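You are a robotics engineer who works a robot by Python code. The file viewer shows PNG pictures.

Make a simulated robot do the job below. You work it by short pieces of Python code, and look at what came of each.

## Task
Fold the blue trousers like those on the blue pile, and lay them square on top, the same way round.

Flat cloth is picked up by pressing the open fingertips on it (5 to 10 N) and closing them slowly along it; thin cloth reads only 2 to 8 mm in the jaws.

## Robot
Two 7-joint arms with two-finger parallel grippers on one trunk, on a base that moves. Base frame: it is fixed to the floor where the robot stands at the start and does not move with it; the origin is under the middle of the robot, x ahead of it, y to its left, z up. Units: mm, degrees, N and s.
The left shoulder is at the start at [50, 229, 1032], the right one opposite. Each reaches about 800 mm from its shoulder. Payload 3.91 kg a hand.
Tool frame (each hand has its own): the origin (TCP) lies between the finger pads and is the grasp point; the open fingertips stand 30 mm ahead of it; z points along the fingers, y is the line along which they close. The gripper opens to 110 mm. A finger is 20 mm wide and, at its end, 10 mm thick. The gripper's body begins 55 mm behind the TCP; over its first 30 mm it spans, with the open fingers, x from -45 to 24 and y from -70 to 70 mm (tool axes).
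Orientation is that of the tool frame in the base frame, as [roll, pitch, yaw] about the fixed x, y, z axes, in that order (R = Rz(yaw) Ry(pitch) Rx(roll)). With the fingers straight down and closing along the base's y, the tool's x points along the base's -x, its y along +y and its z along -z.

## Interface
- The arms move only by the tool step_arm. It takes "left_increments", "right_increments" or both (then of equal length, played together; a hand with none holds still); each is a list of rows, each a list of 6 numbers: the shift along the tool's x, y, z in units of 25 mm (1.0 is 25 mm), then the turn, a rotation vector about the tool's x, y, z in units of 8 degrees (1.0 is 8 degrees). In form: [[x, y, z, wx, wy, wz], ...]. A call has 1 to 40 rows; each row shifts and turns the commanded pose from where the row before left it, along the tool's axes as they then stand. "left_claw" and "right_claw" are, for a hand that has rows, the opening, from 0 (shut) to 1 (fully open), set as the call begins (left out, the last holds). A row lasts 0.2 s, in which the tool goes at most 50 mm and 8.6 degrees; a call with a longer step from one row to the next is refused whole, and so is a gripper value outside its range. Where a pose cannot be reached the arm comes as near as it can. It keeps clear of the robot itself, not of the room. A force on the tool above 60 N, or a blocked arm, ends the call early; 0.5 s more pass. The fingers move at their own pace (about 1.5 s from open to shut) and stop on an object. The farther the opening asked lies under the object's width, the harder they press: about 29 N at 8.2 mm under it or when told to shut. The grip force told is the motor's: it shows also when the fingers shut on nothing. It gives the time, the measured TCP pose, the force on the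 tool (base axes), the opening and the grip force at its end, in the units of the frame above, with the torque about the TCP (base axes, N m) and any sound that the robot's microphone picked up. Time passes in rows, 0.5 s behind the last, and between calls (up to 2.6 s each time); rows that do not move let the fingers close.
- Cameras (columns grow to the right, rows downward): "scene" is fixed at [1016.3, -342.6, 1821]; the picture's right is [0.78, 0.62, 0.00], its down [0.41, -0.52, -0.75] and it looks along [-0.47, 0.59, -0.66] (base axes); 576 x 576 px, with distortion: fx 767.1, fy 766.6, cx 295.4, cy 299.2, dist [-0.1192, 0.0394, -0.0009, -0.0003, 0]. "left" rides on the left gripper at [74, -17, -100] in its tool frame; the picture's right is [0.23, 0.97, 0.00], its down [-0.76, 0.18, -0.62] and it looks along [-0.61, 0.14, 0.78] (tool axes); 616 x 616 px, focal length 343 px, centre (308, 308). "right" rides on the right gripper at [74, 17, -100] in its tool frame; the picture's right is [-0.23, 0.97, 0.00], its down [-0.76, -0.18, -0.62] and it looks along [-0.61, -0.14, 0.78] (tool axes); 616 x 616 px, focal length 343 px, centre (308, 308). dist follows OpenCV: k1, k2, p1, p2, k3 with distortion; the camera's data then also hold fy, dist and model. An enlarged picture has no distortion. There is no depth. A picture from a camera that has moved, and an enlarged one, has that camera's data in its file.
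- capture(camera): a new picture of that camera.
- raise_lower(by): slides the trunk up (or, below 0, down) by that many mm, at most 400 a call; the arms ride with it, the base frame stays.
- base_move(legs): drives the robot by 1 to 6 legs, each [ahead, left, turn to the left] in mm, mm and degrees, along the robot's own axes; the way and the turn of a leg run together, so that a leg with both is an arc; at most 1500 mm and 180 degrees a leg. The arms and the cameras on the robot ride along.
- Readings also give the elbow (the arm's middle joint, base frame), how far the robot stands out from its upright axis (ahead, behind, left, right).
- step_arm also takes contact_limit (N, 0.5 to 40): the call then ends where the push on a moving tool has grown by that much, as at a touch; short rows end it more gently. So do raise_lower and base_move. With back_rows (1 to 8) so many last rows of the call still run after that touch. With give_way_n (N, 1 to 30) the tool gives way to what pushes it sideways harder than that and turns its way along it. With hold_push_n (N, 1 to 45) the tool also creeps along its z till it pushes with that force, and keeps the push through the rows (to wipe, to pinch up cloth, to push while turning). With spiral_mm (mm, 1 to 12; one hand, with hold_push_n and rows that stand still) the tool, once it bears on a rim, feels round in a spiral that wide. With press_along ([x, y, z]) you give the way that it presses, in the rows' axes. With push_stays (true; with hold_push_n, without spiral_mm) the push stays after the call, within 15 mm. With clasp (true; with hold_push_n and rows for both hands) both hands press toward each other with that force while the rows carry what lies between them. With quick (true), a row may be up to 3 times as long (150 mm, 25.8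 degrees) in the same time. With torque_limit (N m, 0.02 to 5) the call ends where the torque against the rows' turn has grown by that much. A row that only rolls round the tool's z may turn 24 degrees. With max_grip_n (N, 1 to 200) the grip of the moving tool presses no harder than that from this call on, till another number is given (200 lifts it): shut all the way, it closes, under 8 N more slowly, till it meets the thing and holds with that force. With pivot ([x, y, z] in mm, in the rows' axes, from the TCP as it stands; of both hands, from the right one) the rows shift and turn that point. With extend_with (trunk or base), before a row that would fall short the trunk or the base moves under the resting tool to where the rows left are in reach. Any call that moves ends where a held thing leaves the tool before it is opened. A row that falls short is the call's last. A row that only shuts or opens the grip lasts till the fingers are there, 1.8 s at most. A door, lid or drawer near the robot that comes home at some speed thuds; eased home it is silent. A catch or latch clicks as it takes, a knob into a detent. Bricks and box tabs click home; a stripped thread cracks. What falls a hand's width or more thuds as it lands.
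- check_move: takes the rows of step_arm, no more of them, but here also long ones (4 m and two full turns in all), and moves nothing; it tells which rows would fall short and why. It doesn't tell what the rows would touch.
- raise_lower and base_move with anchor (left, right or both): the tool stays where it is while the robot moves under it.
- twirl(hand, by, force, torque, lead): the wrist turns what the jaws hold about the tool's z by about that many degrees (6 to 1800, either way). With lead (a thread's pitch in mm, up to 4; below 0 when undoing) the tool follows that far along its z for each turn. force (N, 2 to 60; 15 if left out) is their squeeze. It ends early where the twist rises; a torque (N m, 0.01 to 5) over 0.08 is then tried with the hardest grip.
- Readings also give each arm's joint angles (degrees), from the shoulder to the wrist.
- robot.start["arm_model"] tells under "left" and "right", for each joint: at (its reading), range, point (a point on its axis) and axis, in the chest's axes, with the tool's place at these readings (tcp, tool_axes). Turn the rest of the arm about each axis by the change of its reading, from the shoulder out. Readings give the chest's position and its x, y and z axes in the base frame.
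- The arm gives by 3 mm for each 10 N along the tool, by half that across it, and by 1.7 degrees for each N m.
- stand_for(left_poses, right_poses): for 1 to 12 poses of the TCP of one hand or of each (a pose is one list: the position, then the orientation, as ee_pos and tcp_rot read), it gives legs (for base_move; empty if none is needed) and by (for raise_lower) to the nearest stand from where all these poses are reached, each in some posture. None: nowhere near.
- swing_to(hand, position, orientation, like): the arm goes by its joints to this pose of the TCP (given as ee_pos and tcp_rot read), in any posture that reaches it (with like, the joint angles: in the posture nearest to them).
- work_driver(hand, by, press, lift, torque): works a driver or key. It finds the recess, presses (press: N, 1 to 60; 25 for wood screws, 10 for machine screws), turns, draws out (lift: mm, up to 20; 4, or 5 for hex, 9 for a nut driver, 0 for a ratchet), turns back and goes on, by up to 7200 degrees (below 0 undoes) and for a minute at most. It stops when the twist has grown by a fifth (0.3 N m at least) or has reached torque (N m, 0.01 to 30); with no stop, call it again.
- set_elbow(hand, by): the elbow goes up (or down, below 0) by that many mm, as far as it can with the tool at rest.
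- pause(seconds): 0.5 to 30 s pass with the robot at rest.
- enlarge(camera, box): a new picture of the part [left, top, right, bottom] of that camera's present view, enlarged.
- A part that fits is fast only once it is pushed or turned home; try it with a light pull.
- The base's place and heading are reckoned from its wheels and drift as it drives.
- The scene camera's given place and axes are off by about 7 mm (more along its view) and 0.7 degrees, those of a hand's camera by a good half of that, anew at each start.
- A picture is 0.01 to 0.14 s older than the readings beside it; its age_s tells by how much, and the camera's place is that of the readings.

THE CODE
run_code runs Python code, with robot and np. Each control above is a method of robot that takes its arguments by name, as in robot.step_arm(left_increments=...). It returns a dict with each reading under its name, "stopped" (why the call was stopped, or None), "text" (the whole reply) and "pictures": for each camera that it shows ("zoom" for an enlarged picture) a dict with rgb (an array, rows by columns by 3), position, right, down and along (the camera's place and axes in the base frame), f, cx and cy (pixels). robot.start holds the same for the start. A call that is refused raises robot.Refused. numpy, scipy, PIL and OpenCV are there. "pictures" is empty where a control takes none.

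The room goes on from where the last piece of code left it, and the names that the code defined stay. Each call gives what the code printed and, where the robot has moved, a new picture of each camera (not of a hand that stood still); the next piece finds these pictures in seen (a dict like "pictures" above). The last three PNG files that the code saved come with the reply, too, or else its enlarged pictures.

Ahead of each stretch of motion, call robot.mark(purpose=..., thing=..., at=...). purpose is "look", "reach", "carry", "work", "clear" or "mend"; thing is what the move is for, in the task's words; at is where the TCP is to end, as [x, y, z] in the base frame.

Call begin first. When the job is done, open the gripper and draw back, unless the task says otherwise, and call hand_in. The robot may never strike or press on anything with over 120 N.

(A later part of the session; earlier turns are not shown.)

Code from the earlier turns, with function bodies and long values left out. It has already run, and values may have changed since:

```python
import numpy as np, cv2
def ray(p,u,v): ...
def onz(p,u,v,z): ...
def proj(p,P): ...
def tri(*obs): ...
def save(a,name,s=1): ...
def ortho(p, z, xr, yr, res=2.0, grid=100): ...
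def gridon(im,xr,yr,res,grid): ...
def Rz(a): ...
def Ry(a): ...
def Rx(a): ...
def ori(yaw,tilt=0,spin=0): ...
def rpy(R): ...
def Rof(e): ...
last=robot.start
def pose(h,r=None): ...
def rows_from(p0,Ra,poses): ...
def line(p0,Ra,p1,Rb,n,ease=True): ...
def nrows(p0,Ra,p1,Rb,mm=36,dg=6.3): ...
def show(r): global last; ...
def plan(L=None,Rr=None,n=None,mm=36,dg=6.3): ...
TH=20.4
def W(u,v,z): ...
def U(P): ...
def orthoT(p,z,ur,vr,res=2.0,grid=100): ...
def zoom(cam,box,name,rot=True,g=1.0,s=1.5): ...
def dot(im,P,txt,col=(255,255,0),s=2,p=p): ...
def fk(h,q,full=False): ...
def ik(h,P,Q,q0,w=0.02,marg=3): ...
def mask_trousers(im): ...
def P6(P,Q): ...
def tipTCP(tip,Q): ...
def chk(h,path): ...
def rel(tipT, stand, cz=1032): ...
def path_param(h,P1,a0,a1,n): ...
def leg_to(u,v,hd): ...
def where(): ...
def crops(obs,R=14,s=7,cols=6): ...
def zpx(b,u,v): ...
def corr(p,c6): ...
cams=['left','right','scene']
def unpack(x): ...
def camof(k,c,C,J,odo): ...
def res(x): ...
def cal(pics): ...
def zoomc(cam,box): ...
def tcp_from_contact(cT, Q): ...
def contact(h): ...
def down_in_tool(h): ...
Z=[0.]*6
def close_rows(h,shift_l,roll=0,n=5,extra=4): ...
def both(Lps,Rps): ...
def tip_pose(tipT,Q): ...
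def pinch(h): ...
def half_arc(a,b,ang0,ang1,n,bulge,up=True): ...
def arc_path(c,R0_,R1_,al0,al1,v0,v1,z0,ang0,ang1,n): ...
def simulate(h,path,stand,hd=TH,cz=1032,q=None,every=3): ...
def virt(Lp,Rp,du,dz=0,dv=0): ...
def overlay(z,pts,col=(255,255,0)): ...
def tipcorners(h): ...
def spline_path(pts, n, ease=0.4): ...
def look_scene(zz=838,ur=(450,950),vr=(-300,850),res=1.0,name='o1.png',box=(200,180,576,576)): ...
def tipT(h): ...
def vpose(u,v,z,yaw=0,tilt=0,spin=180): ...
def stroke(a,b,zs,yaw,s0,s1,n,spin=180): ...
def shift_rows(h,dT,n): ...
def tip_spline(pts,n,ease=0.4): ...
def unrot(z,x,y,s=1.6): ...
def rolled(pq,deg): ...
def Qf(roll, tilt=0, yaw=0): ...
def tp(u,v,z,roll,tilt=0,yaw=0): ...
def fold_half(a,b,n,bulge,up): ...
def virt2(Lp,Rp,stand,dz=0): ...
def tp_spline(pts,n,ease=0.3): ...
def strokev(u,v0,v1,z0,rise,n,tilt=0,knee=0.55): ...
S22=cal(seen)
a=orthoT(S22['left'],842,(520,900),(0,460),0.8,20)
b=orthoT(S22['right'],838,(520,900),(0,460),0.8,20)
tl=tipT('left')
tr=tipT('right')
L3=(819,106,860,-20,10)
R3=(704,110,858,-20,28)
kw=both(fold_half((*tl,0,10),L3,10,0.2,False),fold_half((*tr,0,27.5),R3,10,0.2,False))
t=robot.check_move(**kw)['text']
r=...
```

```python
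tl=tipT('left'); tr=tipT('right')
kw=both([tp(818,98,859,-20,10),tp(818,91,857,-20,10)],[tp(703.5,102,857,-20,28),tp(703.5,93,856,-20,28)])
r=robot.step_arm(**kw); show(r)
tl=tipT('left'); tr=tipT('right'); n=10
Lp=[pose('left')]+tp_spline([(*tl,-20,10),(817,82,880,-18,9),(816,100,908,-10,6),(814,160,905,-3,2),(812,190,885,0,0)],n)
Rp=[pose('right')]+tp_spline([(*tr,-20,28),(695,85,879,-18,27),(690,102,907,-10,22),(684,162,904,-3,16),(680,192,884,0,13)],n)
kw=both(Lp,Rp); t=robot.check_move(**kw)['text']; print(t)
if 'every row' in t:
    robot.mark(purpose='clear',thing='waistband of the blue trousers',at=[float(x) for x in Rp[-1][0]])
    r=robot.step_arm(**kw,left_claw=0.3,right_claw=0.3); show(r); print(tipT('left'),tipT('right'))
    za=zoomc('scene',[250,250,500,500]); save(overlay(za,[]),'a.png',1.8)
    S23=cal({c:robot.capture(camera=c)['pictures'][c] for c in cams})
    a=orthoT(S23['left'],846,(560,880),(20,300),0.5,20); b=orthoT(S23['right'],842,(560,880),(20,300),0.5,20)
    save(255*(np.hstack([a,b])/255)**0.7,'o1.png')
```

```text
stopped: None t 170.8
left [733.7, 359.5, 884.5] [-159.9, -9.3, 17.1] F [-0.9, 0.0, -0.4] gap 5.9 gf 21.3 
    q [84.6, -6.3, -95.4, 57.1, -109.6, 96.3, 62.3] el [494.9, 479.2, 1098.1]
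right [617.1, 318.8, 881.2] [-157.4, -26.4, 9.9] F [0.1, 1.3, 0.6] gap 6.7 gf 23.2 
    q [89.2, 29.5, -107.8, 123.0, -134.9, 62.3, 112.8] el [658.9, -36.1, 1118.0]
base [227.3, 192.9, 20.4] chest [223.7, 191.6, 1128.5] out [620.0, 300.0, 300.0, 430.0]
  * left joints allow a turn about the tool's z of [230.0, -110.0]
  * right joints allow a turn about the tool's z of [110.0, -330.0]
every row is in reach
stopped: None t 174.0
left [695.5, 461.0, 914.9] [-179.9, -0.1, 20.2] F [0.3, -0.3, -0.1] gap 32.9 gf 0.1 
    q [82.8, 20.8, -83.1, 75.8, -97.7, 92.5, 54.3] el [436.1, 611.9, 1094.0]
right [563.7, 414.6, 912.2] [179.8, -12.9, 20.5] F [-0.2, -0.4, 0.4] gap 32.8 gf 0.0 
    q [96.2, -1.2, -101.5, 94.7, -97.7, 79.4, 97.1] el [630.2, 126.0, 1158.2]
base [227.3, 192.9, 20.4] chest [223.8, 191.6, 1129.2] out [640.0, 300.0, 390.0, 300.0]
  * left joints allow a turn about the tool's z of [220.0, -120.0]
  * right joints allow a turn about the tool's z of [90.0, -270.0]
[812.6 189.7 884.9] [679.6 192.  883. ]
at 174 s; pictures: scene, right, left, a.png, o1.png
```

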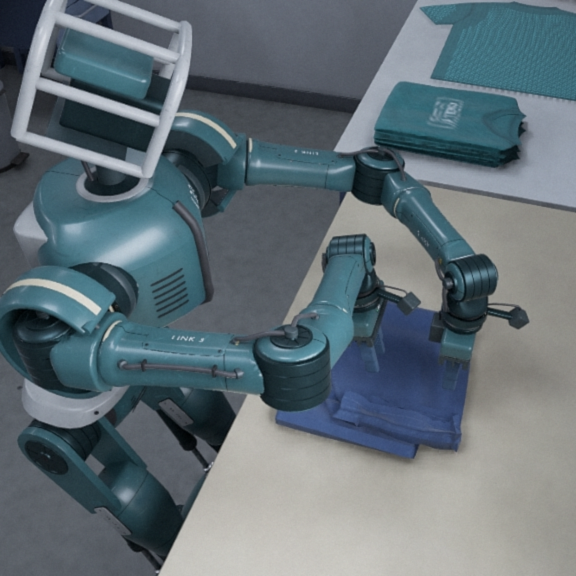

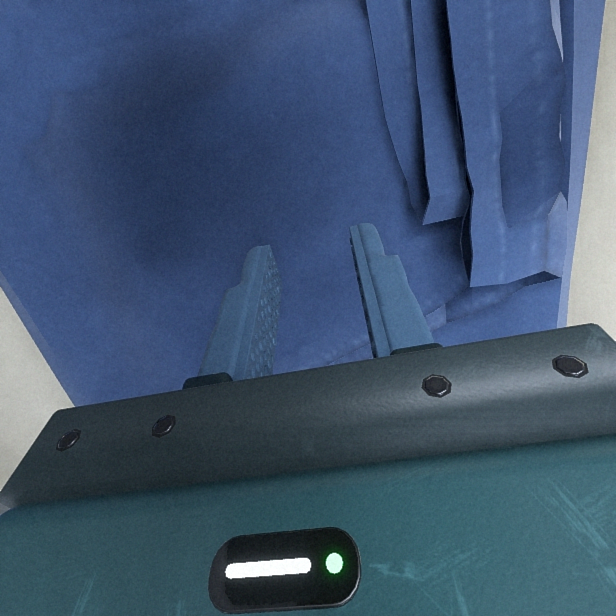

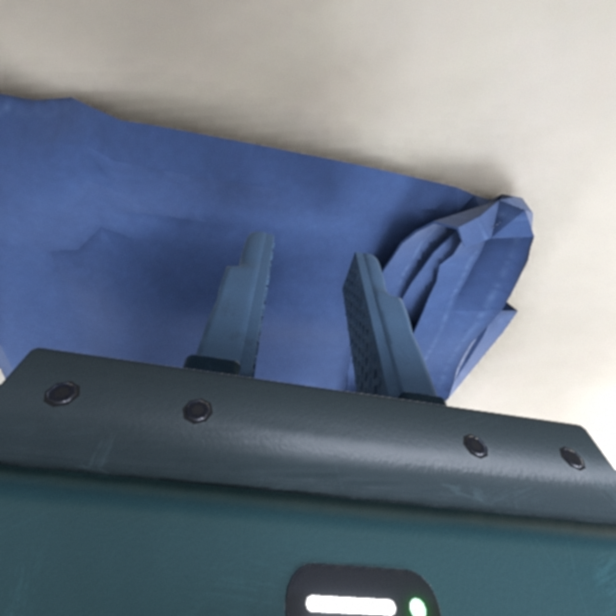

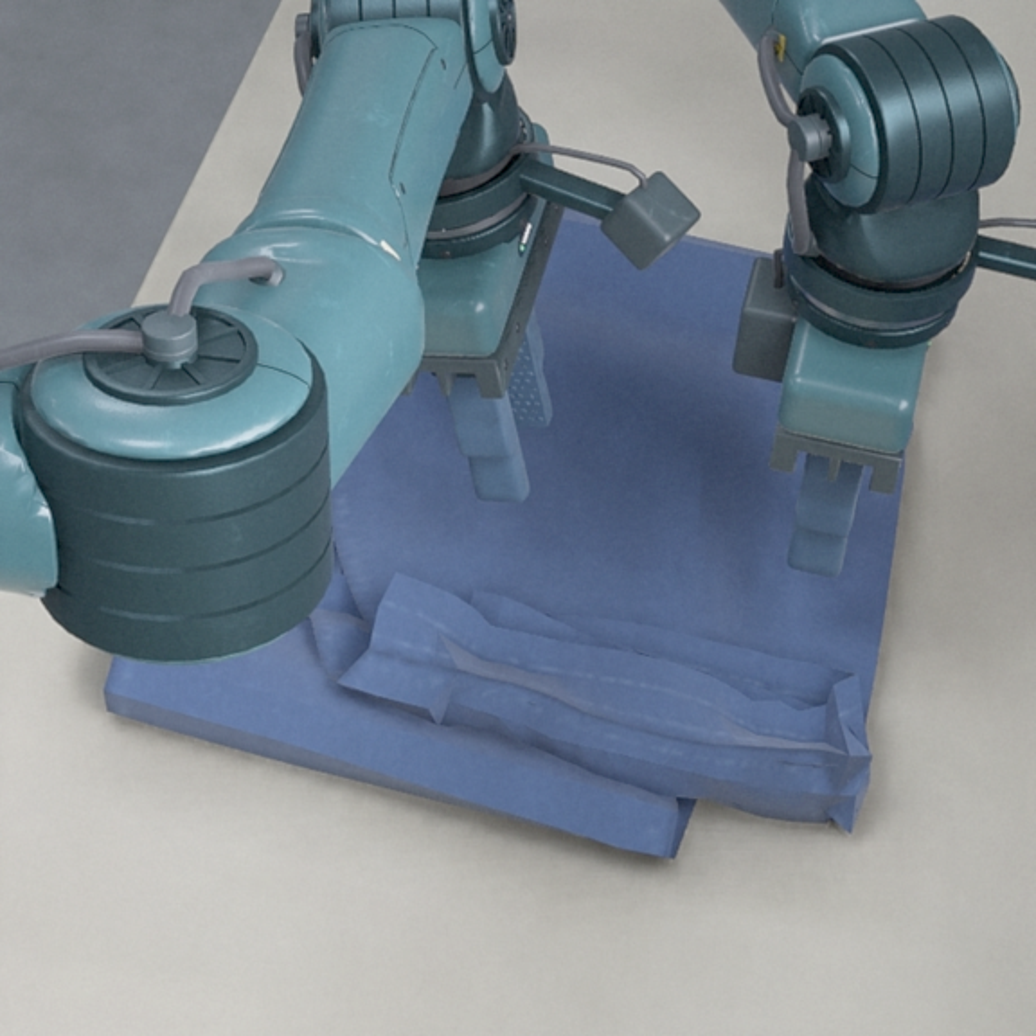

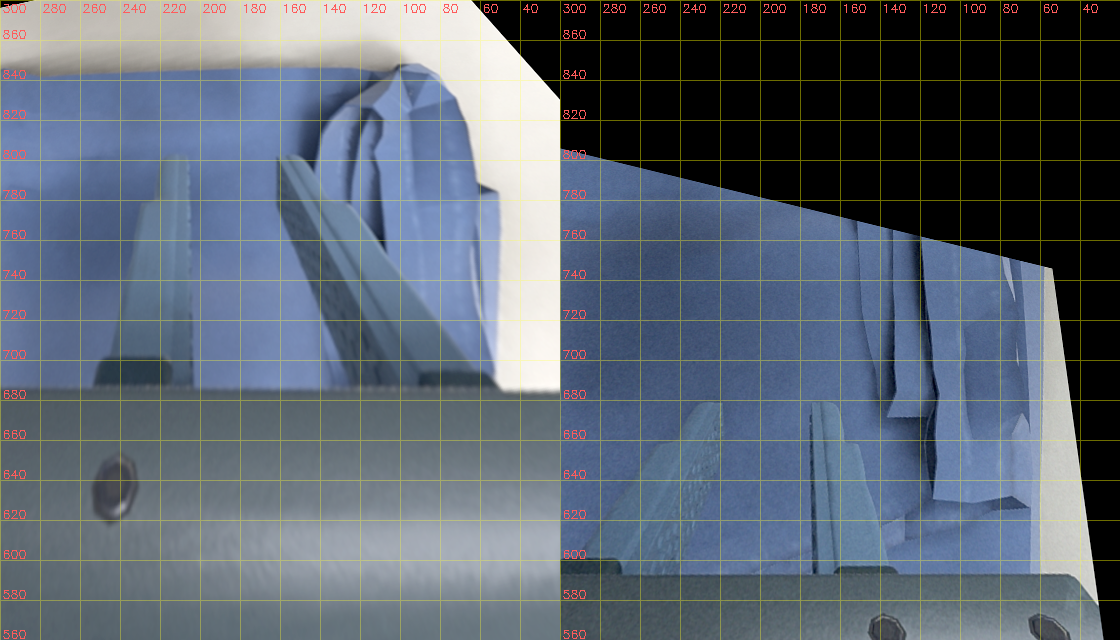

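```python
def prof(u,vs,zs,tilt): return [tp(u,v,z,0,tilt) for v,z in zip(vs,zs)]
vs=[188,180,175,160,145,130,115,100,85,70,55,40,28,22,22,30]
zl=[868,850,840,840,840,840,841,844,848,851,853,854,858,875,900,925]
zr=[866,851,843,843,843,843,845,849,854,857,858,858,861,877,902,927]
Lp=prof(812,vs,zl,0); Rp=prof(698,vs,zr,18)
kw=both(Lp,Rp); t=robot.check_move(**kw)['text']; print(t)
if 'every row' in t:
    robot.mark(purpose='work',thing='smooth the waistband of the blue trousers',at=[float(x) for x in Rp[-4][0]])
    r=robot.step_arm(**kw,left_claw=0.03,right_claw=0.03); show(r); print(tipT('left'),tipT('right'))
    za=zoomc('scene',[250,260,500,510]); save(overlay(za,[]),'a.png',1.8)
    look_scene(zz=845,vr=(-100,550),res=0.7)
```

```text
every row is in reach
stopped: None t 177.7
left [751.1, 311.2, 955.0] [-179.9, 0.1, 20.2] F [0.7, -0.2, 0.0] gap 3.8 gf 0.1 
    q [88.7, -8.0, -81.5, 48.9, -96.7, 95.8, 56.2] el [498.1, 471.1, 1118.2]
right [635.1, 268.5, 956.0] [-179.8, -18.2, 20.4] F [-0.2, 0.1, 0.4] gap 3.4 gf 0.2 
    q [106.9, 29.3, -104.8, 119.5, -98.8, 77.0, 91.3] el [650.1, -39.0, 1198.0]
base [227.3, 192.9, 20.4] chest [223.9, 191.6, 1122.2] out [640.0, 300.0, 300.0, 430.0]
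  * left joints allow a turn about the tool's z of [220.0, -110.0]
  * right joints allow a turn about the tool's z of [80.0, -260.0]
[812.4  29.9 925. ] [698.2  30.4 927.5]
at 178 s; pictures: scene, right, left, a.png, o1.png
```

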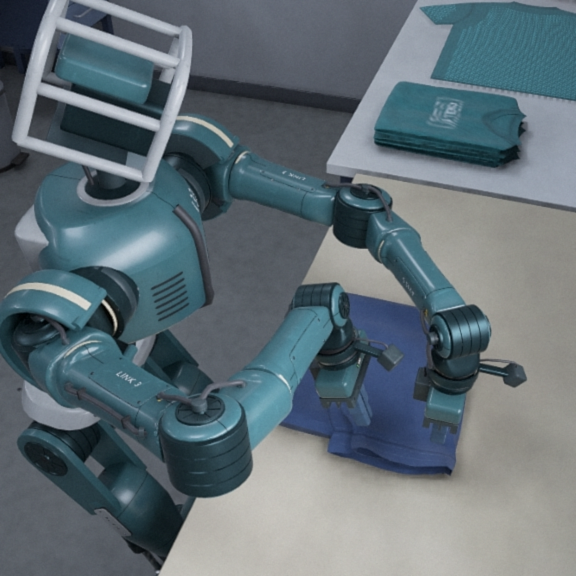

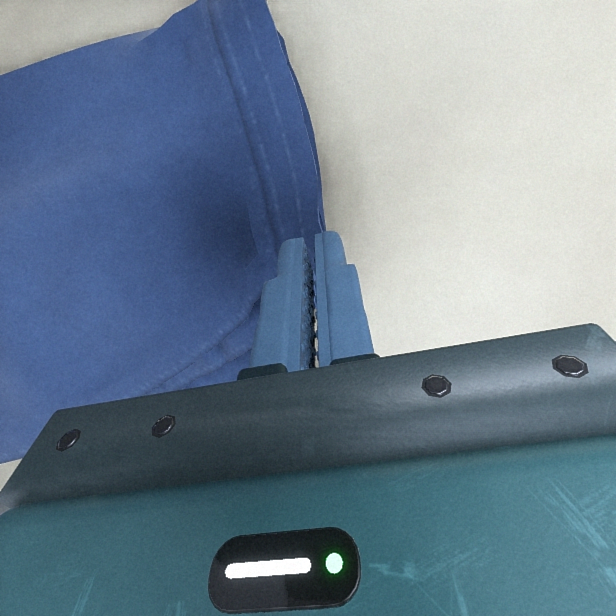

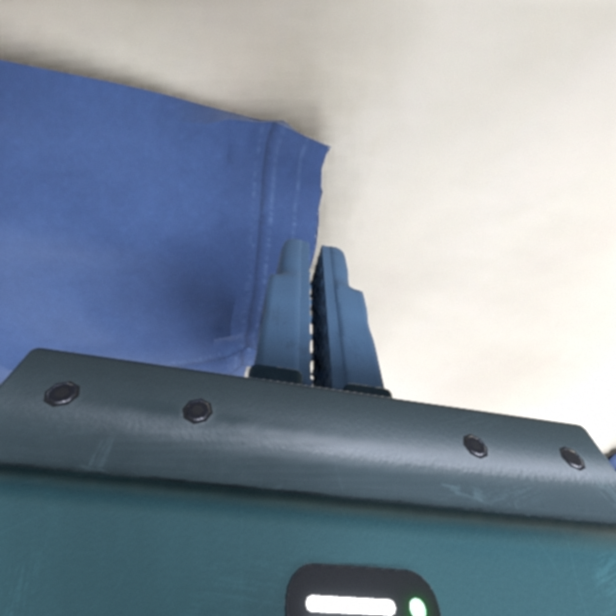

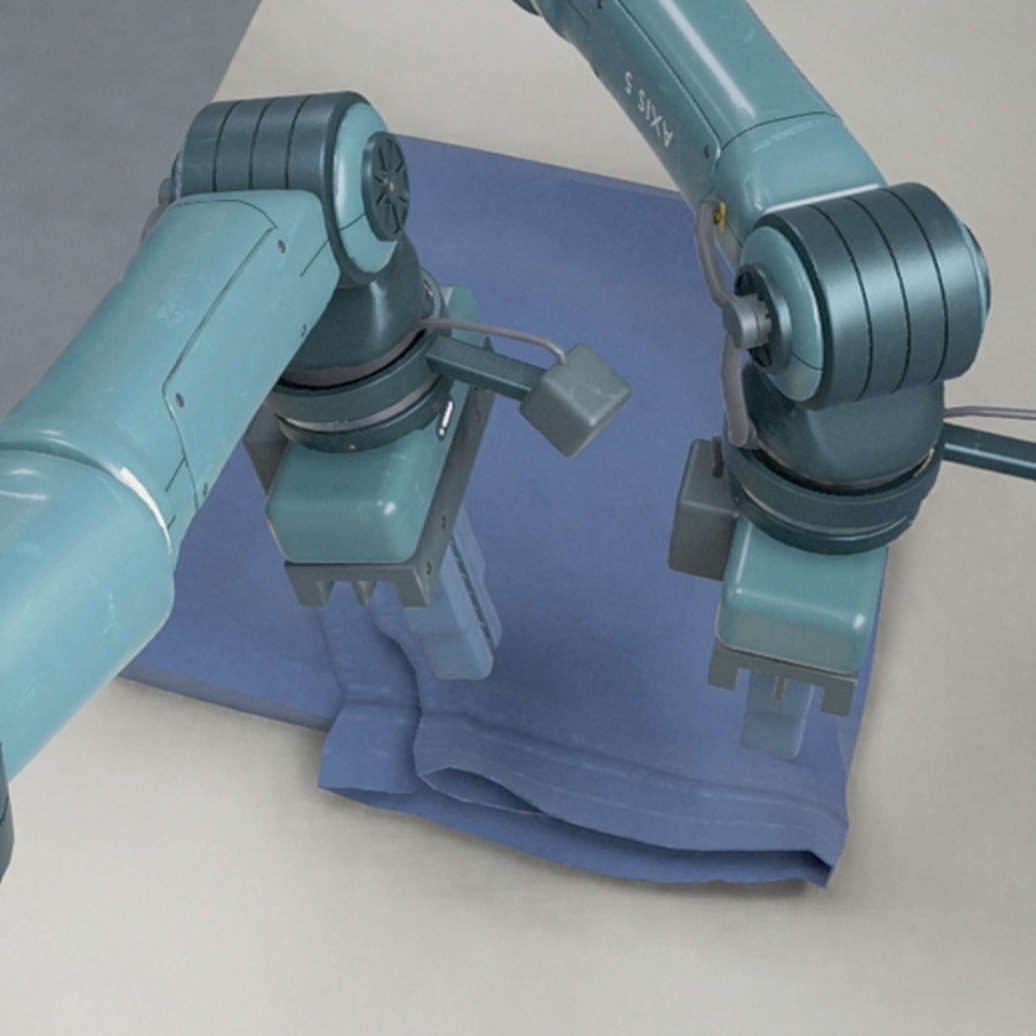

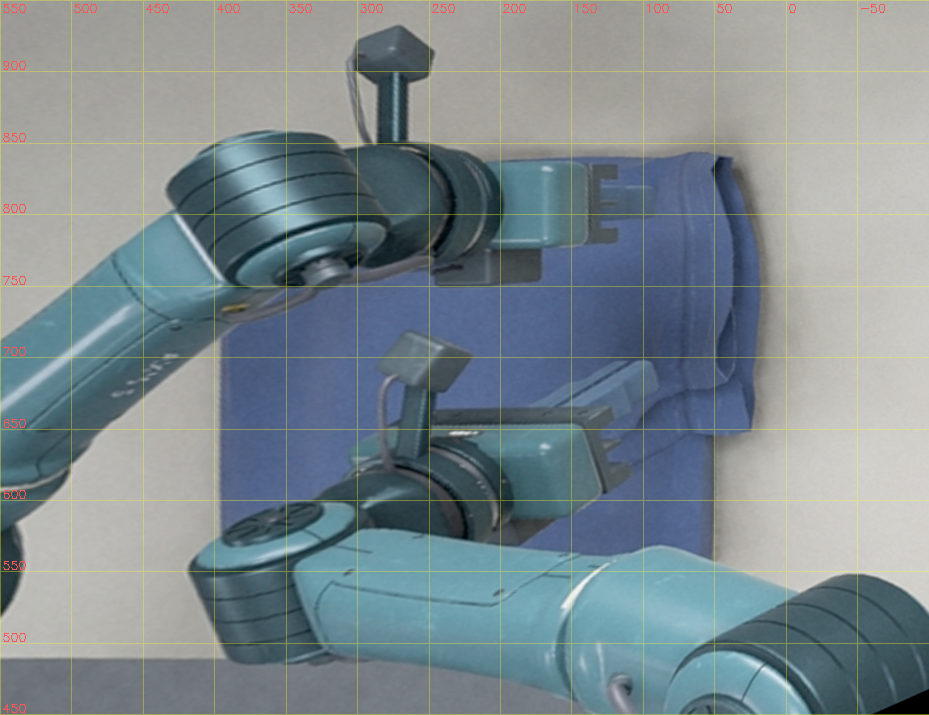

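```python
PC=np.array([690.,218.])          # packet centre now
cL=np.array([665.,320.]); cR=np.array([706.,112.])
PCE=np.array([612.,205.])         # packet centre at the end
def turn_pose(c,s,z,yaw0):
    a=np.radians(90*s); Rr=np.array([[np.cos(a),-np.sin(a)],[np.sin(a),np.cos(a)]])
    k=np.clip((s-0.25)/0.75,0,1); k=k*k*(3-2*k)*0.5+0.5*k
    p=PC+(PCE-PC)*k+Rr@(c-PC)
    return vpose(p[0],p[1],z,yaw0+90*s)
ss=np.linspace(0,1,13)
TL=[turn_pose(cL,s,840,-90) for s in ss]; TR=[turn_pose(cR,s,836,-90) for s in ss]
print(U(TL[-1][0]),U(TR[-1][0]))
stand=(222,205,0); sh=W(stand[0]-280.2,stand[1]-101.5,0)
tl=tipT('left')+U(sh); tr=tipT('right')+U(sh); n=16
AL=tip_spline([(*tl,0,0,180),(745,250,935,-25,0,180),(690,315,915,-70,0,180),(*cL,875,-90,0,180)],n,0.3)
AR=tip_spline([(*tr,0,18,180),(635,105,930,-25,12,180),(675,100,915,-70,3,180),(*cR,872,-90,0,180)],n,0.3)
print(virt2(AL+TL,AR+TR,stand))
```

```text
[510. 180. 870.] [718. 221. 866.]
every row is in reach
at 178 s; pictures: scene
```

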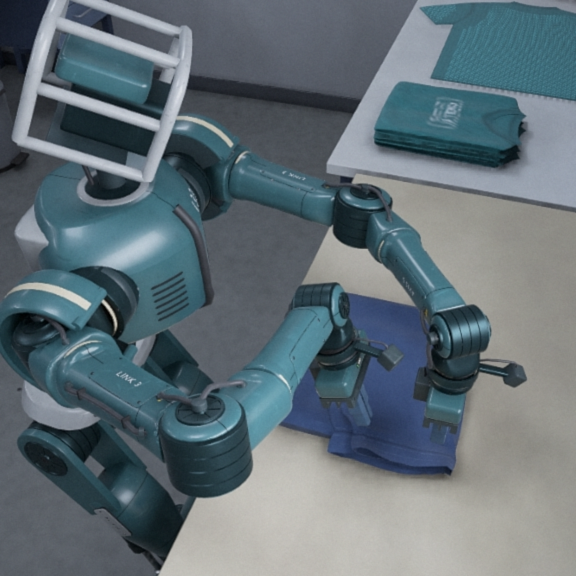

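```python
where()
print(PC,PCE,cL,cR)
print(len(TL),len(TR),len(AL),len(AR))
p=robot.capture(camera='scene')
```

```text
base T [280.3 101.6] 0.0
left tcp T [812.5  29.9 955. ] tip T [812.4  29.9 925. ]
right tcp T [688.9  30.3 956. ] tip T [698.2  30.4 927.5]
[690. 218.] [612. 205.] [665. 320.] [706. 112.]
13 13 16 16
at 178 s; pictures: none, as the robot has not moved
```

```python
z=look_scene(845,(400,1000),(-300,650),1.0,'o1.png')
sc=cal(robot.capture(camera='scene')['pictures'])['scene']
save(sc['rgb'],'s.png',1.5)
for f in (virt2,):
    pass
print(last['text'])
def pr(ps):
    for P,Q in ps: print(np.round(U(P+30*Q[:,2]),0), np.round(rpy(Q),0))
print('AL');pr(AL);print('AR');pr(AR);print('TL');pr(TL);print('TR');pr(TR)
```

```text
t: 177.7
left_ee_pos: [751.1, 311.2, 955.0]
left_tcp_rot: [-179.9, 0.1, 20.2]
left_force: [0.7, -0.2, 0.0]
left_wrist_torque: [0.0, 0.09, 0.02]
left_finger_gap: 3.8
left_grip_force: 0.1
left_joint angles: [88.7, -8.0, -81.5, 48.9, -96.7, 95.8, 56.2]
left_elbow: [498.1, 471.1, 1118.2]
right_ee_pos: [635.1, 268.5, 956.0]
right_tcp_rot: [-179.8, -18.2, 20.4]
right_force: [-0.2, 0.1, 0.4]
right_wrist_torque: [-0.02, -0.01, 0.0]
right_finger_gap: 3.4
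right_grip_force: 0.2
right_joint angles: [106.9, 29.3, -104.8, 119.5, -98.8, 77.0, 91.3]
right_elbow: [650.1, -39.0, 1198.0]
left joints allow a turn about the tool's z of: [220.0, -110.0]
right joints allow a turn about the tool's z of: [80.0, -260.0]
trunk travel left (down, up): [-342.0, 161.0]
robot x, y, heading: [227.3, 192.9, 20.4]
stands out: [640.0, 300.0, 300.0, 430.0]
chest position: [223.9, 191.6, 1122.2]
chest axes: [[0.9377, 0.3473, -0.0002], [-0.3473, 0.9377, 0.0002], [0.0002, -0.0001, 1.0]]
AL
[754. 151. 928.] [180.   0.  18.]
[753. 171. 930.] [180.   0.  15.]
[752. 191. 932.] [180.   0.  11.]
[751. 211. 934.] [180.   0.   7.]
[748. 229. 935.] [180.   0.   2.]
[746. 246. 935.] [180.   0.  -3.]
[742. 261. 935.] [180.   0.  -9.]
[735. 275. 933.] [180.   0. -16.]
[725. 288. 930.] [180.   0. -24.]
[715. 299. 927.] [180.   0. -31.]
[704. 308. 922.] [180.   0. -39.]
[694. 313. 917.] [180.   0. -46.]
[686. 316. 911.] [180.   0. -53.]
[678. 318. 900.] [180.   0. -59.]
[671. 320. 887.] [180.   0. -65.]
[665. 320. 875.] [180.   0. -70.]
AR
[638. 127. 928.] [180. -17.  16.]
[636. 120. 929.] [180. -16.  11.]
[635. 113. 930.] [180. -14.   6.]
[635. 108. 930.] [180. -13.   0.]
[635. 105. 930.] [180. -12.  -6.]
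[637. 104. 930.] [180. -10. -12.]
[640. 102. 929.] [180.  -9. -18.]
[646. 102. 927.] [180.  -8. -25.]
[653. 101. 925.] [180.  -6. -31.]
[660. 100. 922.] [180.  -5. -37.]
[668. 100. 919.] [180.  -4. -44.]
[675. 100. 915.] [180.  -3. -50.]
[682. 101. 908.] [180.  -2. -55.]
[691. 105. 896.] [180.  -1. -61.]
[699. 108. 884.] [180.  -1. -65.]
[706. 112. 872.] [180.   0. -70.]
TL
[665. 320. 840.] [180.   0. -70.]
[652. 316. 840.] [180.   0. -62.]
[639. 310. 840.] [180.   0. -55.]
[628. 303. 840.] [180.   0. -47.]
[612. 293. 840.] [180.   0. -40.]
[594. 281. 840.] [180.   0. -32.]
[577. 269. 840.] [180.   0. -25.]
[560. 255. 840.] [180.   0. -17.]
[545. 240. 840.] [180.   0. -10.]
[531. 225. 840.] [180.   0.  -2.]
[521. 210. 840.] [180.   0.   5.]
[513. 194. 840.] [180.   0.  13.]
[510. 180. 840.] [180.   0.  20.]
TR
[706. 112. 836.] [180.   0. -70.]
[720. 115. 836.] [180.   0. -62.]
[733. 120. 836.] [180.   0. -55.]
[745. 126. 836.] [180.   0. -47.]
[751. 133. 836.] [180.   0. -40.]
[754. 141. 836.] [180.   0. -32.]
[753. 151. 836.] [180.   0. -25.]
[750. 161. 836.] [180.   0. -17.]
[745. 171. 836.] [180.   0. -10.]
[739. 183. 836.] [180.   0.  -2.]
[732. 195. 836.] [180.   0.   5.]
[725. 208. 836.] [180.   0.  13.]
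[718. 221. 836.] [180.   0.  20.]
at 178 s; pictures: o1.png, s.png
```

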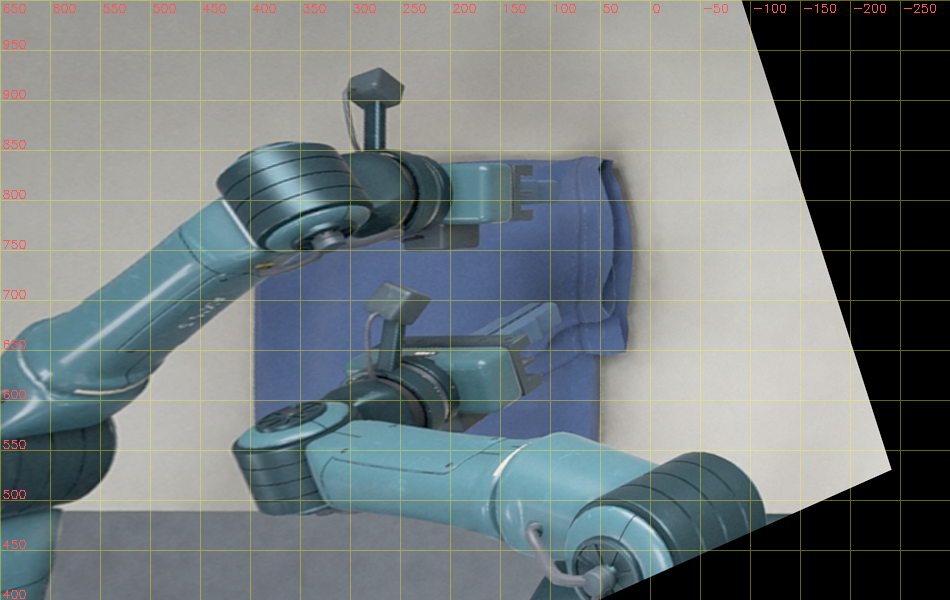

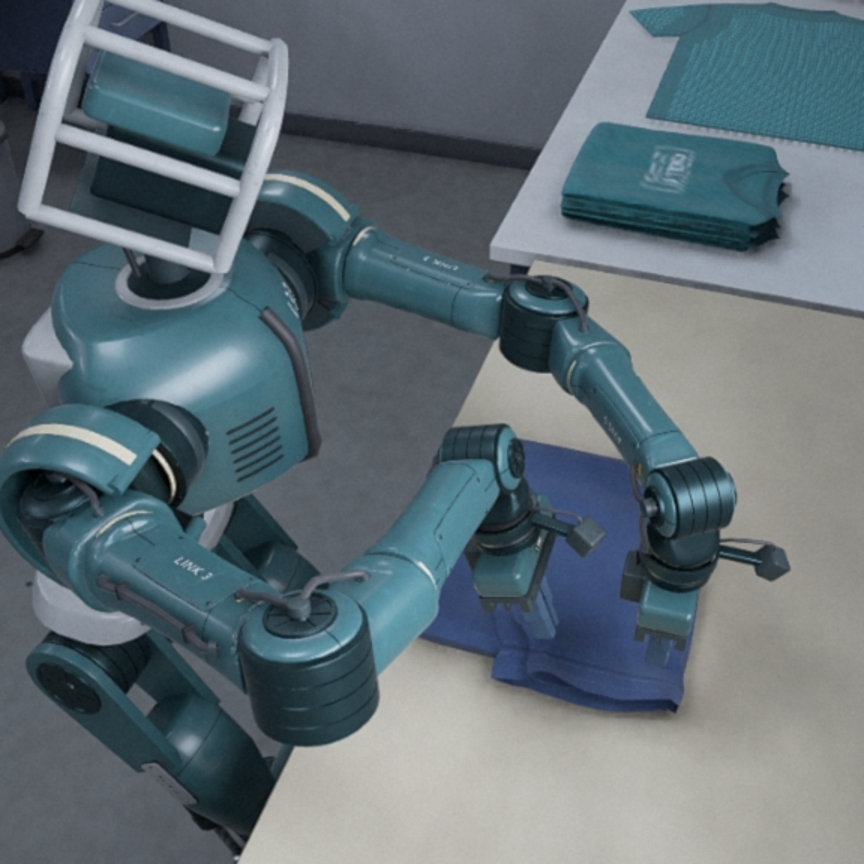

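```python
robot.mark(purpose='reach',thing='folded blue trousers',at=[float(x) for x in vpose(665,320,875,-90)[0]])
r=robot.base_move(legs=[leg_to(222,205,TH)]); show(r); where()
l=tipT('left'); rr=tipT('right')
AL2=tip_spline([(l[0],l[1],l[2],0,0,180),(742,261,935,-29,0,180),(690,315,914,-70,0,180),(665,320,868,-90,0,180)],16,0.3)
AR2=tip_spline([(rr[0],rr[1],rr[2],0,18,180),(637,104,930,-32,10,180),(675,100,915,-70,3,180),(706,112,865,-90,0,180)],16,0.3)
kw=both(AL2,AR2)
print(robot.check_move(**kw)['text'])
for (P,Q),(P2,Q2) in zip(AL2,AR2): print(np.round(U(P+30*Q[:,2])),np.round(U(P2+30*Q2[:,2])),round(np.linalg.norm(P-P2)))
```

```text
stopped: None t 179.5
left [659.8, 385.4, 954.9] [-179.9, 0.2, 20.2] F [0.4, -0.3, -0.1] gap 3.8 gf 0.0 
    q [88.6, -8.1, -81.5, 48.7, -96.7, 95.8, 56.2] el [406.9, 545.2, 1118.1]
right [544.1, 342.5, 955.9] [-179.9, -18.2, 20.5] F [-0.1, 0.0, 0.2] gap 3.4 gf 0.0 
    q [106.8, 29.4, -104.8, 119.6, -98.8, 77.0, 91.2] el [559.1, 35.0, 1197.8]
base [132.9, 267.5, 20.3] chest [132.5, 265.9, 1122.4] out [640.0, 300.0, 300.0, 430.0]
base T [217.8 204.4] -0.1
left tcp T [752.8 131.2 954.9] tip T [752.7 131.3 924.9]
right tcp T [629.4 131.4 955.9] tip T [638.7 131.4 927.4]
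every row is in reach
[752. 150. 928.] [638. 126. 928.] 125
[752. 170. 930.] [638. 121. 929.] 131
[751. 191. 932.] [637. 115. 930.] 141
[749. 211. 934.] [637. 110. 930.] 154
[747. 231. 934.] [637. 106. 930.] 168
[744. 249. 935.] [637. 104. 930.] 181
[741. 263. 935.] [639. 103. 930.] 190
[736. 277. 934.] [644. 102. 928.] 196
[726. 289. 931.] [651. 101. 926.] 201
[716. 300. 927.] [659. 100. 923.] 205
[704. 308. 922.] [667. 100. 919.] 209
[694. 313. 917.] [675. 100. 915.] 213
[686. 316. 910.] [683. 101. 907.] 214
[678. 318. 897.] [691. 105. 893.] 213
[671. 320. 882.] [699. 108. 879.] 213
[665. 320. 868.] [706. 112. 865.] 212
at 179 s; pictures: scene, right, left
```

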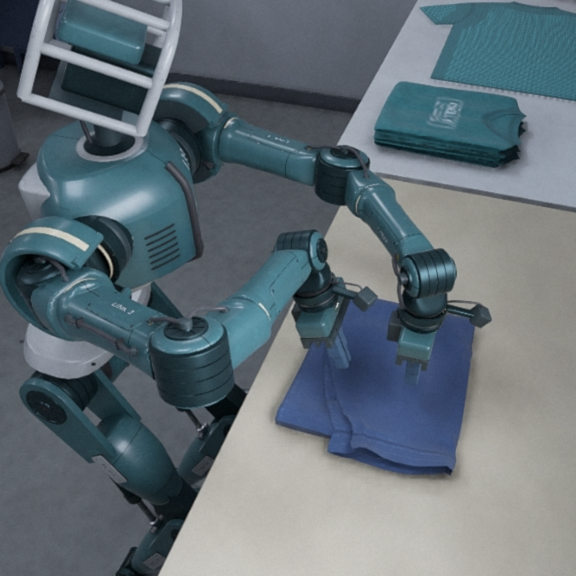

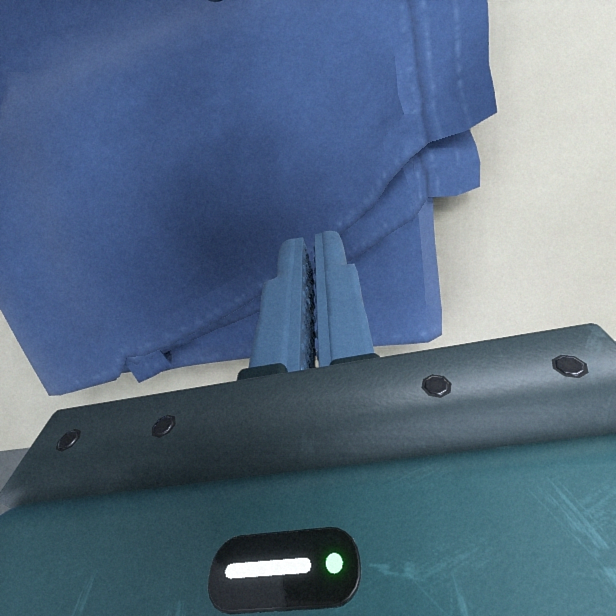

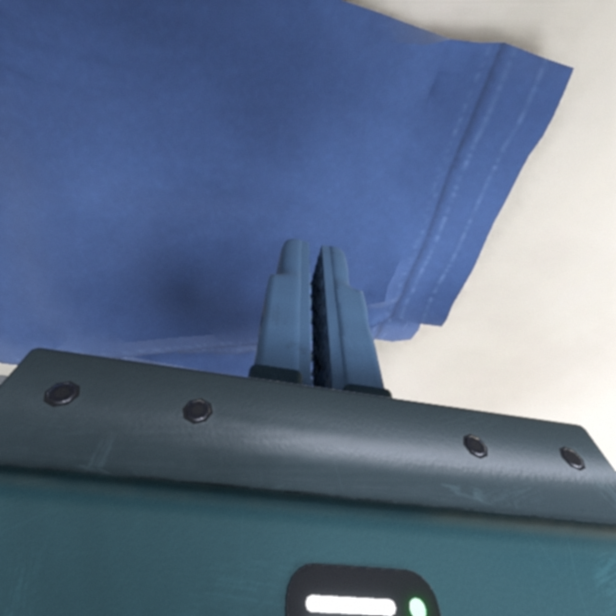

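```python
r=robot.step_arm(**kw,left_claw=1.0,right_claw=0.58); show(r); where()
```

```text
stopped: None t 183.1
left [511.4, 532.1, 898.0] [180.0, 0.1, -69.6] F [0.5, -0.4, 0.0] gap 110.0 gf 0.1 
    q [80.7, 34.1, -84.4, 102.2, -97.5, 92.1, -22.4] el [292.9, 737.9, 1080.0]
right [622.5, 350.7, 894.4] [179.8, 0.0, -69.7] F [-0.4, -0.2, 0.3] gap 63.7 gf 0.0 
    q [97.1, 24.8, -106.7, 89.3, -83.1, 76.6, 152.8] el [568.0, 63.2, 1152.0]
base [132.6, 267.7, 20.3] chest [132.4, 266.0, 1122.0] out [550.0, 300.0, 450.0, 410.0]
  * left joints allow a turn about the tool's z of [150.0, -200.0]
  * right joints allow a turn about the tool's z of [20.0, -320.0]
base T [217.6 204.7] -0.1
left tcp T [664.8 320.5 898. ] tip T [664.8 320.5 868. ]
right tcp T [705.7 111.7 894.4] tip T [705.6 111.7 864.4]
at 183 s; pictures: scene, right, left
```

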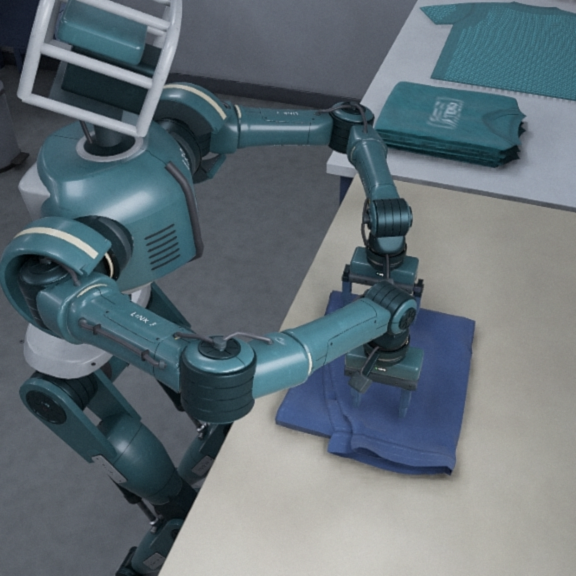

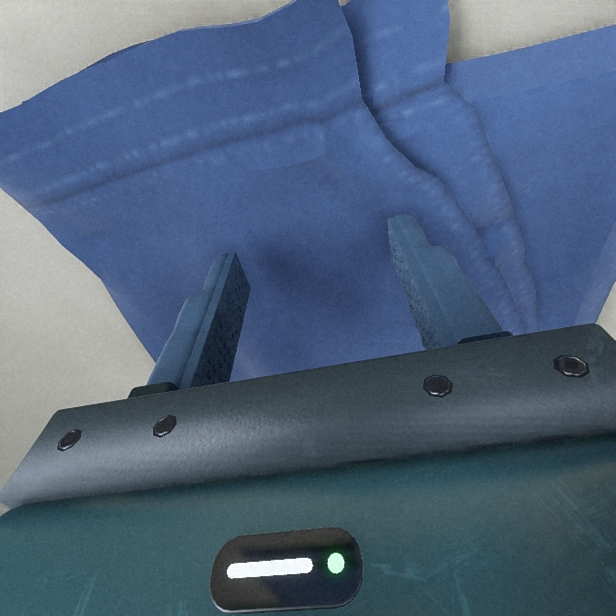

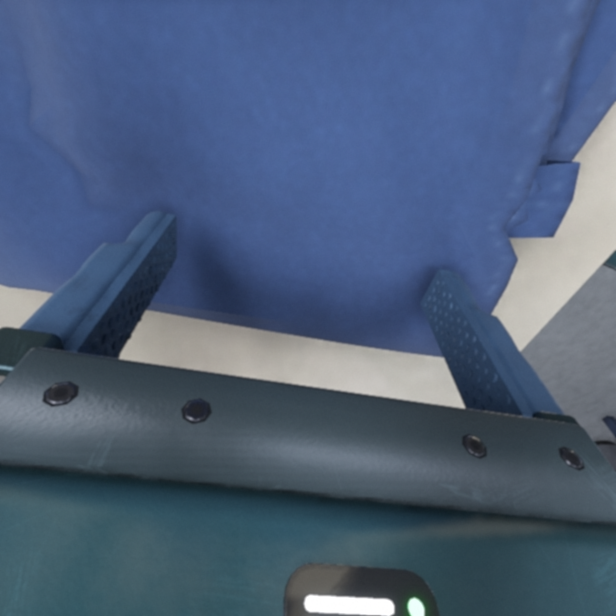

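```python
robot.mark(purpose='work',thing='folded blue trousers (turn a quarter turn on the table)',at=[float(x) for x in turn_pose(cL,1,840,-90)[0]])
r=robot.step_arm(**plan(vpose(665,320,844,-90),vpose(706,112,840,-90),n=3)); show(r)
r=robot.step_arm(left_increments=[Z]*4,right_increments=[Z]*4,hold_push_n=7); show(r); where()
print(r['left_wrist_torque'],r['right_wrist_torque'])
```

```text
stopped: None t 184.1
left [512.0, 531.7, 875.4] [179.9, 0.0, -69.4] F [0.8, -0.5, 2.4] gap 109.9 gf 0.1 
    q [78.5, 33.9, -85.6, 101.2, -99.7, 89.9, -22.8] el [292.0, 736.0, 1070.1]
right [622.4, 351.0, 870.6] [179.9, 0.0, -69.6] F [-0.4, -0.1, 1.0] gap 63.7 gf 0.0 
    q [94.7, 24.4, -107.8, 88.6, -85.0, 74.4, 152.8] el [569.0, 66.1, 1139.8]
base [132.6, 267.7, 20.3] chest [132.3, 265.9, 1122.0] out [550.0, 300.0, 450.0, 410.0]
  * left joints allow a turn about the tool's z of [150.0, -200.0]
  * right joints allow a turn about the tool's z of [20.0, -320.0]
stopped: None t 185.4
left [512.2, 531.2, 871.0] [180.0, 0.0, -69.4] F [1.0, -0.2, 3.0] gap 109.8 gf 0.0 
    q [78.0, 33.8, -85.9, 101.1, -100.2, 89.4, -22.8] el [291.9, 736.1, 1068.1]
right [622.4, 351.1, 865.5] [179.9, 0.0, -69.6] F [-0.3, -0.3, 3.8] gap 63.6 gf 0.0 
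    q [94.2, 24.2, -108.0, 88.4, -85.5, 73.9, 152.9] el [569.0, 67.0, 1136.9]
base [132.6, 267.7, 20.3] chest [132.1, 265.8, 1122.0] out [550.0, 300.0, 440.0, 410.0]
  * left joints allow a turn about the tool's z of [150.0, -200.0]
  * right joints allow a turn about the tool's z of [20.0, -320.0]
base T [217.6 204.7] -0.1
left tcp T [665.2 319.3 871. ] tip T [665.2 319.3 841. ]
right tcp T [705.7 112.1 865.5] tip T [705.7 112.1 835.5]
[0.0, 0.09, 0.04] [-0.02, 0.04, 0.01]
at 185 s; pictures: scene, right, left
```

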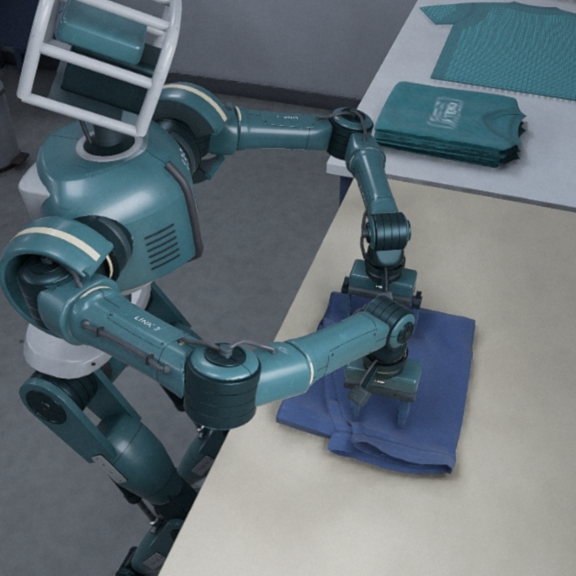

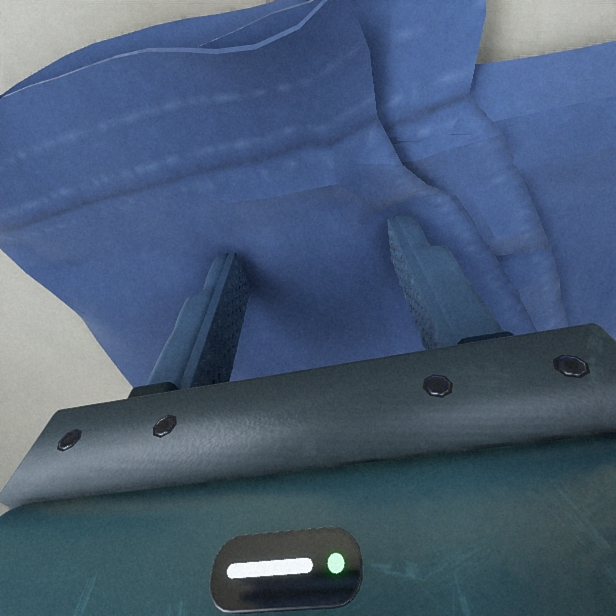

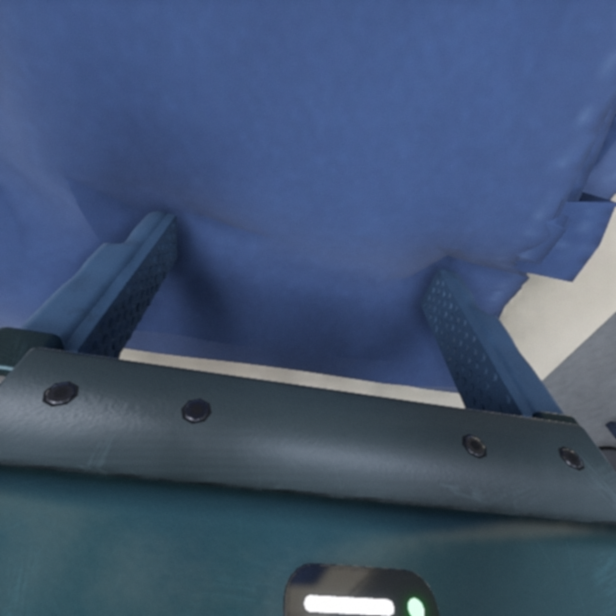

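```python
def turn_rows(s0,s1,n,ease_in=True,ease_out=True):
    t=np.arange(0,n+1)/n; e=0.5*t+0.5*(3*t*t-2*t**3)
    ss=s0+(s1-s0)*e
    out={}
    for h,c in (('left',cL),('right',cR)):
        ps=[turn_pose(c,s,840,-90) for s in ss]
        out[h+'_increments']=rows_from(*ps[0],ps[1:])
    return out
kw=turn_rows(0,1/3,10)
kw={k:[Z]*3+v for k,v in kw.items()}
r=robot.step_arm(**kw,hold_push_n=7); show(r); where()
print(r['left_wrist_torque'],r['right_wrist_torque'])
z=look_scene(845,(400,1000),(-200,650),1.0,'o1.png')
```

```text
stopped: None t 188.4
left [471.5, 488.0, 867.4] [-179.7, -0.5, -39.8] F [3.3, 0.3, 6.7] gap 109.7 gf 0.0 
    q [74.9, 32.8, -84.9, 111.5, -103.4, 91.3, 17.8] el [292.9, 731.0, 1052.9]
right [656.7, 386.8, 863.6] [179.9, 0.2, -39.8] F [-2.3, -0.4, 7.0] gap 63.6 gf 0.0 
    q [91.4, 16.4, -105.5, 72.7, -83.9, 76.0, 115.5] el [567.1, 109.1, 1123.9]
base [132.6, 267.7, 20.3] chest [131.7, 265.7, 1121.9] out [600.0, 300.0, 440.0, 370.0]
  * left joints allow a turn about the tool's z of [190.0, -160.0]
  * right joints allow a turn about the tool's z of [60.0, -280.0]
base T [217.6 204.7] -0.1
left tcp T [612.  293.  867.4] tip T [612.3 292.9 837.4]
right tcp T [750.3 133.6 863.6] tip T [750.2 133.7 833.6]
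[-0.01, 0.05, -0.11] [-0.02, 0.07, -0.1]
at 188 s; pictures: scene, right, left, o1.png
```

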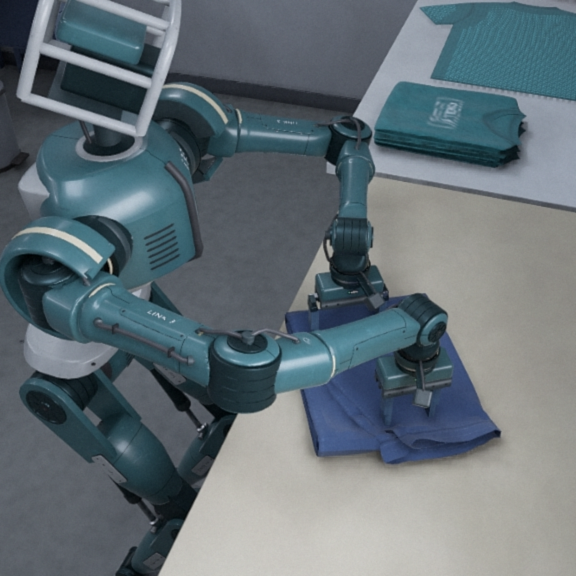

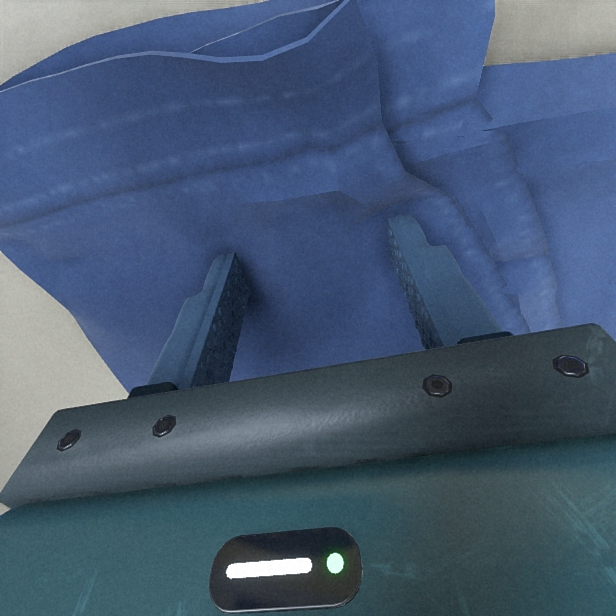

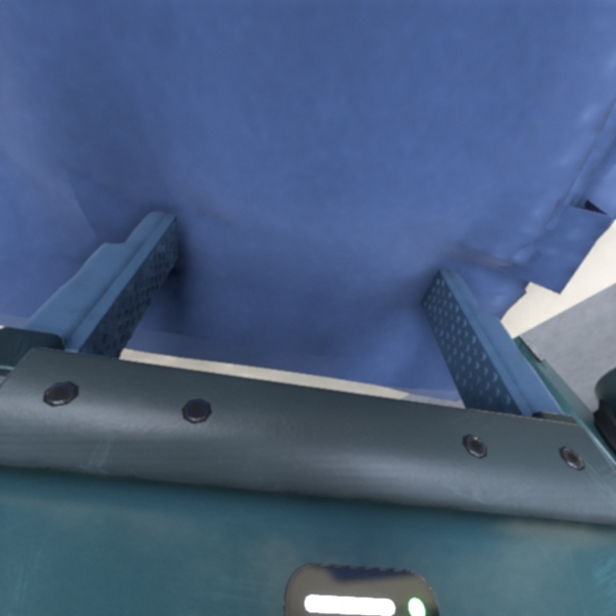

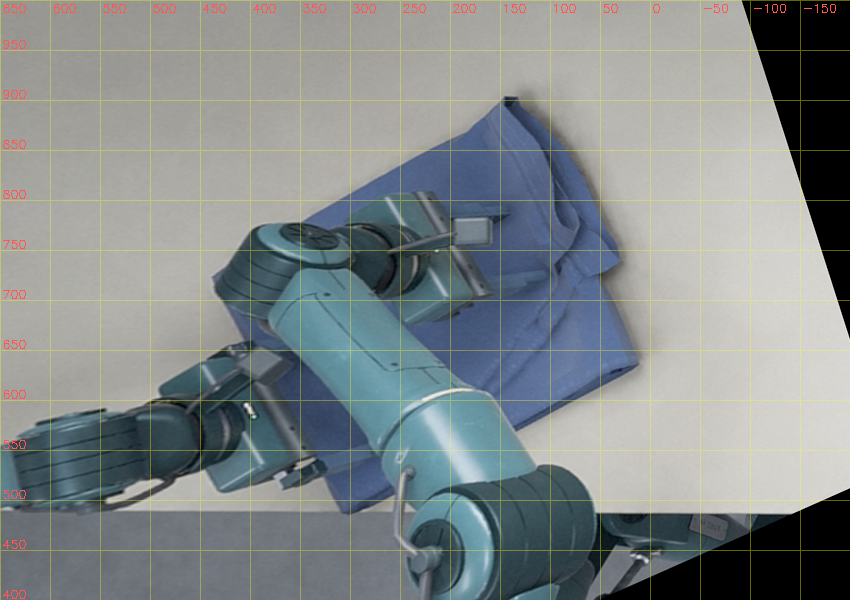

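```python
kw=turn_rows(1/3,1,22)
print(robot.check_move(**kw)['text'])
r=robot.step_arm(**kw,hold_push_n=7); show(r); where()
print(r['left_wrist_torque'],r['right_wrist_torque'])
z=look_scene(845,(350,950),(-200,650),1.0,'o1.png')
```

```text
every row is in reach
stopped: None t 193.6
left [414.4, 346.6, 866.3] [179.6, -0.2, 20.0] F [-0.5, 1.7, 7.8] gap 109.4 gf 0.1 
    q [67.0, 11.5, -83.4, 116.6, -109.9, 101.0, 101.4] el [350.9, 636.9, 1003.7]
right [596.6, 457.7, 863.2] [179.7, -0.7, 20.2] F [0.9, -1.7, 7.7] gap 63.6 gf 0.0 
    q [90.0, 5.5, -103.5, 71.5, -86.3, 77.2, 65.9] el [554.0, 167.1, 1116.8]
base [132.6, 267.7, 20.3] chest [131.8, 265.7, 1121.9] out [600.0, 300.0, 330.0, 310.0]
  * left joints allow a turn about the tool's z of [280.0, -70.0]
  * right joints allow a turn about the tool's z of [110.0, -230.0]
base T [217.6 204.7] -0.1
left tcp T [509.2 180.4 866.3] tip T [509.3 180.2 836.3]
right tcp T [718.7 221.  863.2] tip T [719.1 220.9 833.2]
[-0.09, -0.01, -0.12] [-0.05, -0.07, -0.05]
at 194 s; pictures: scene, right, left, o1.png
```

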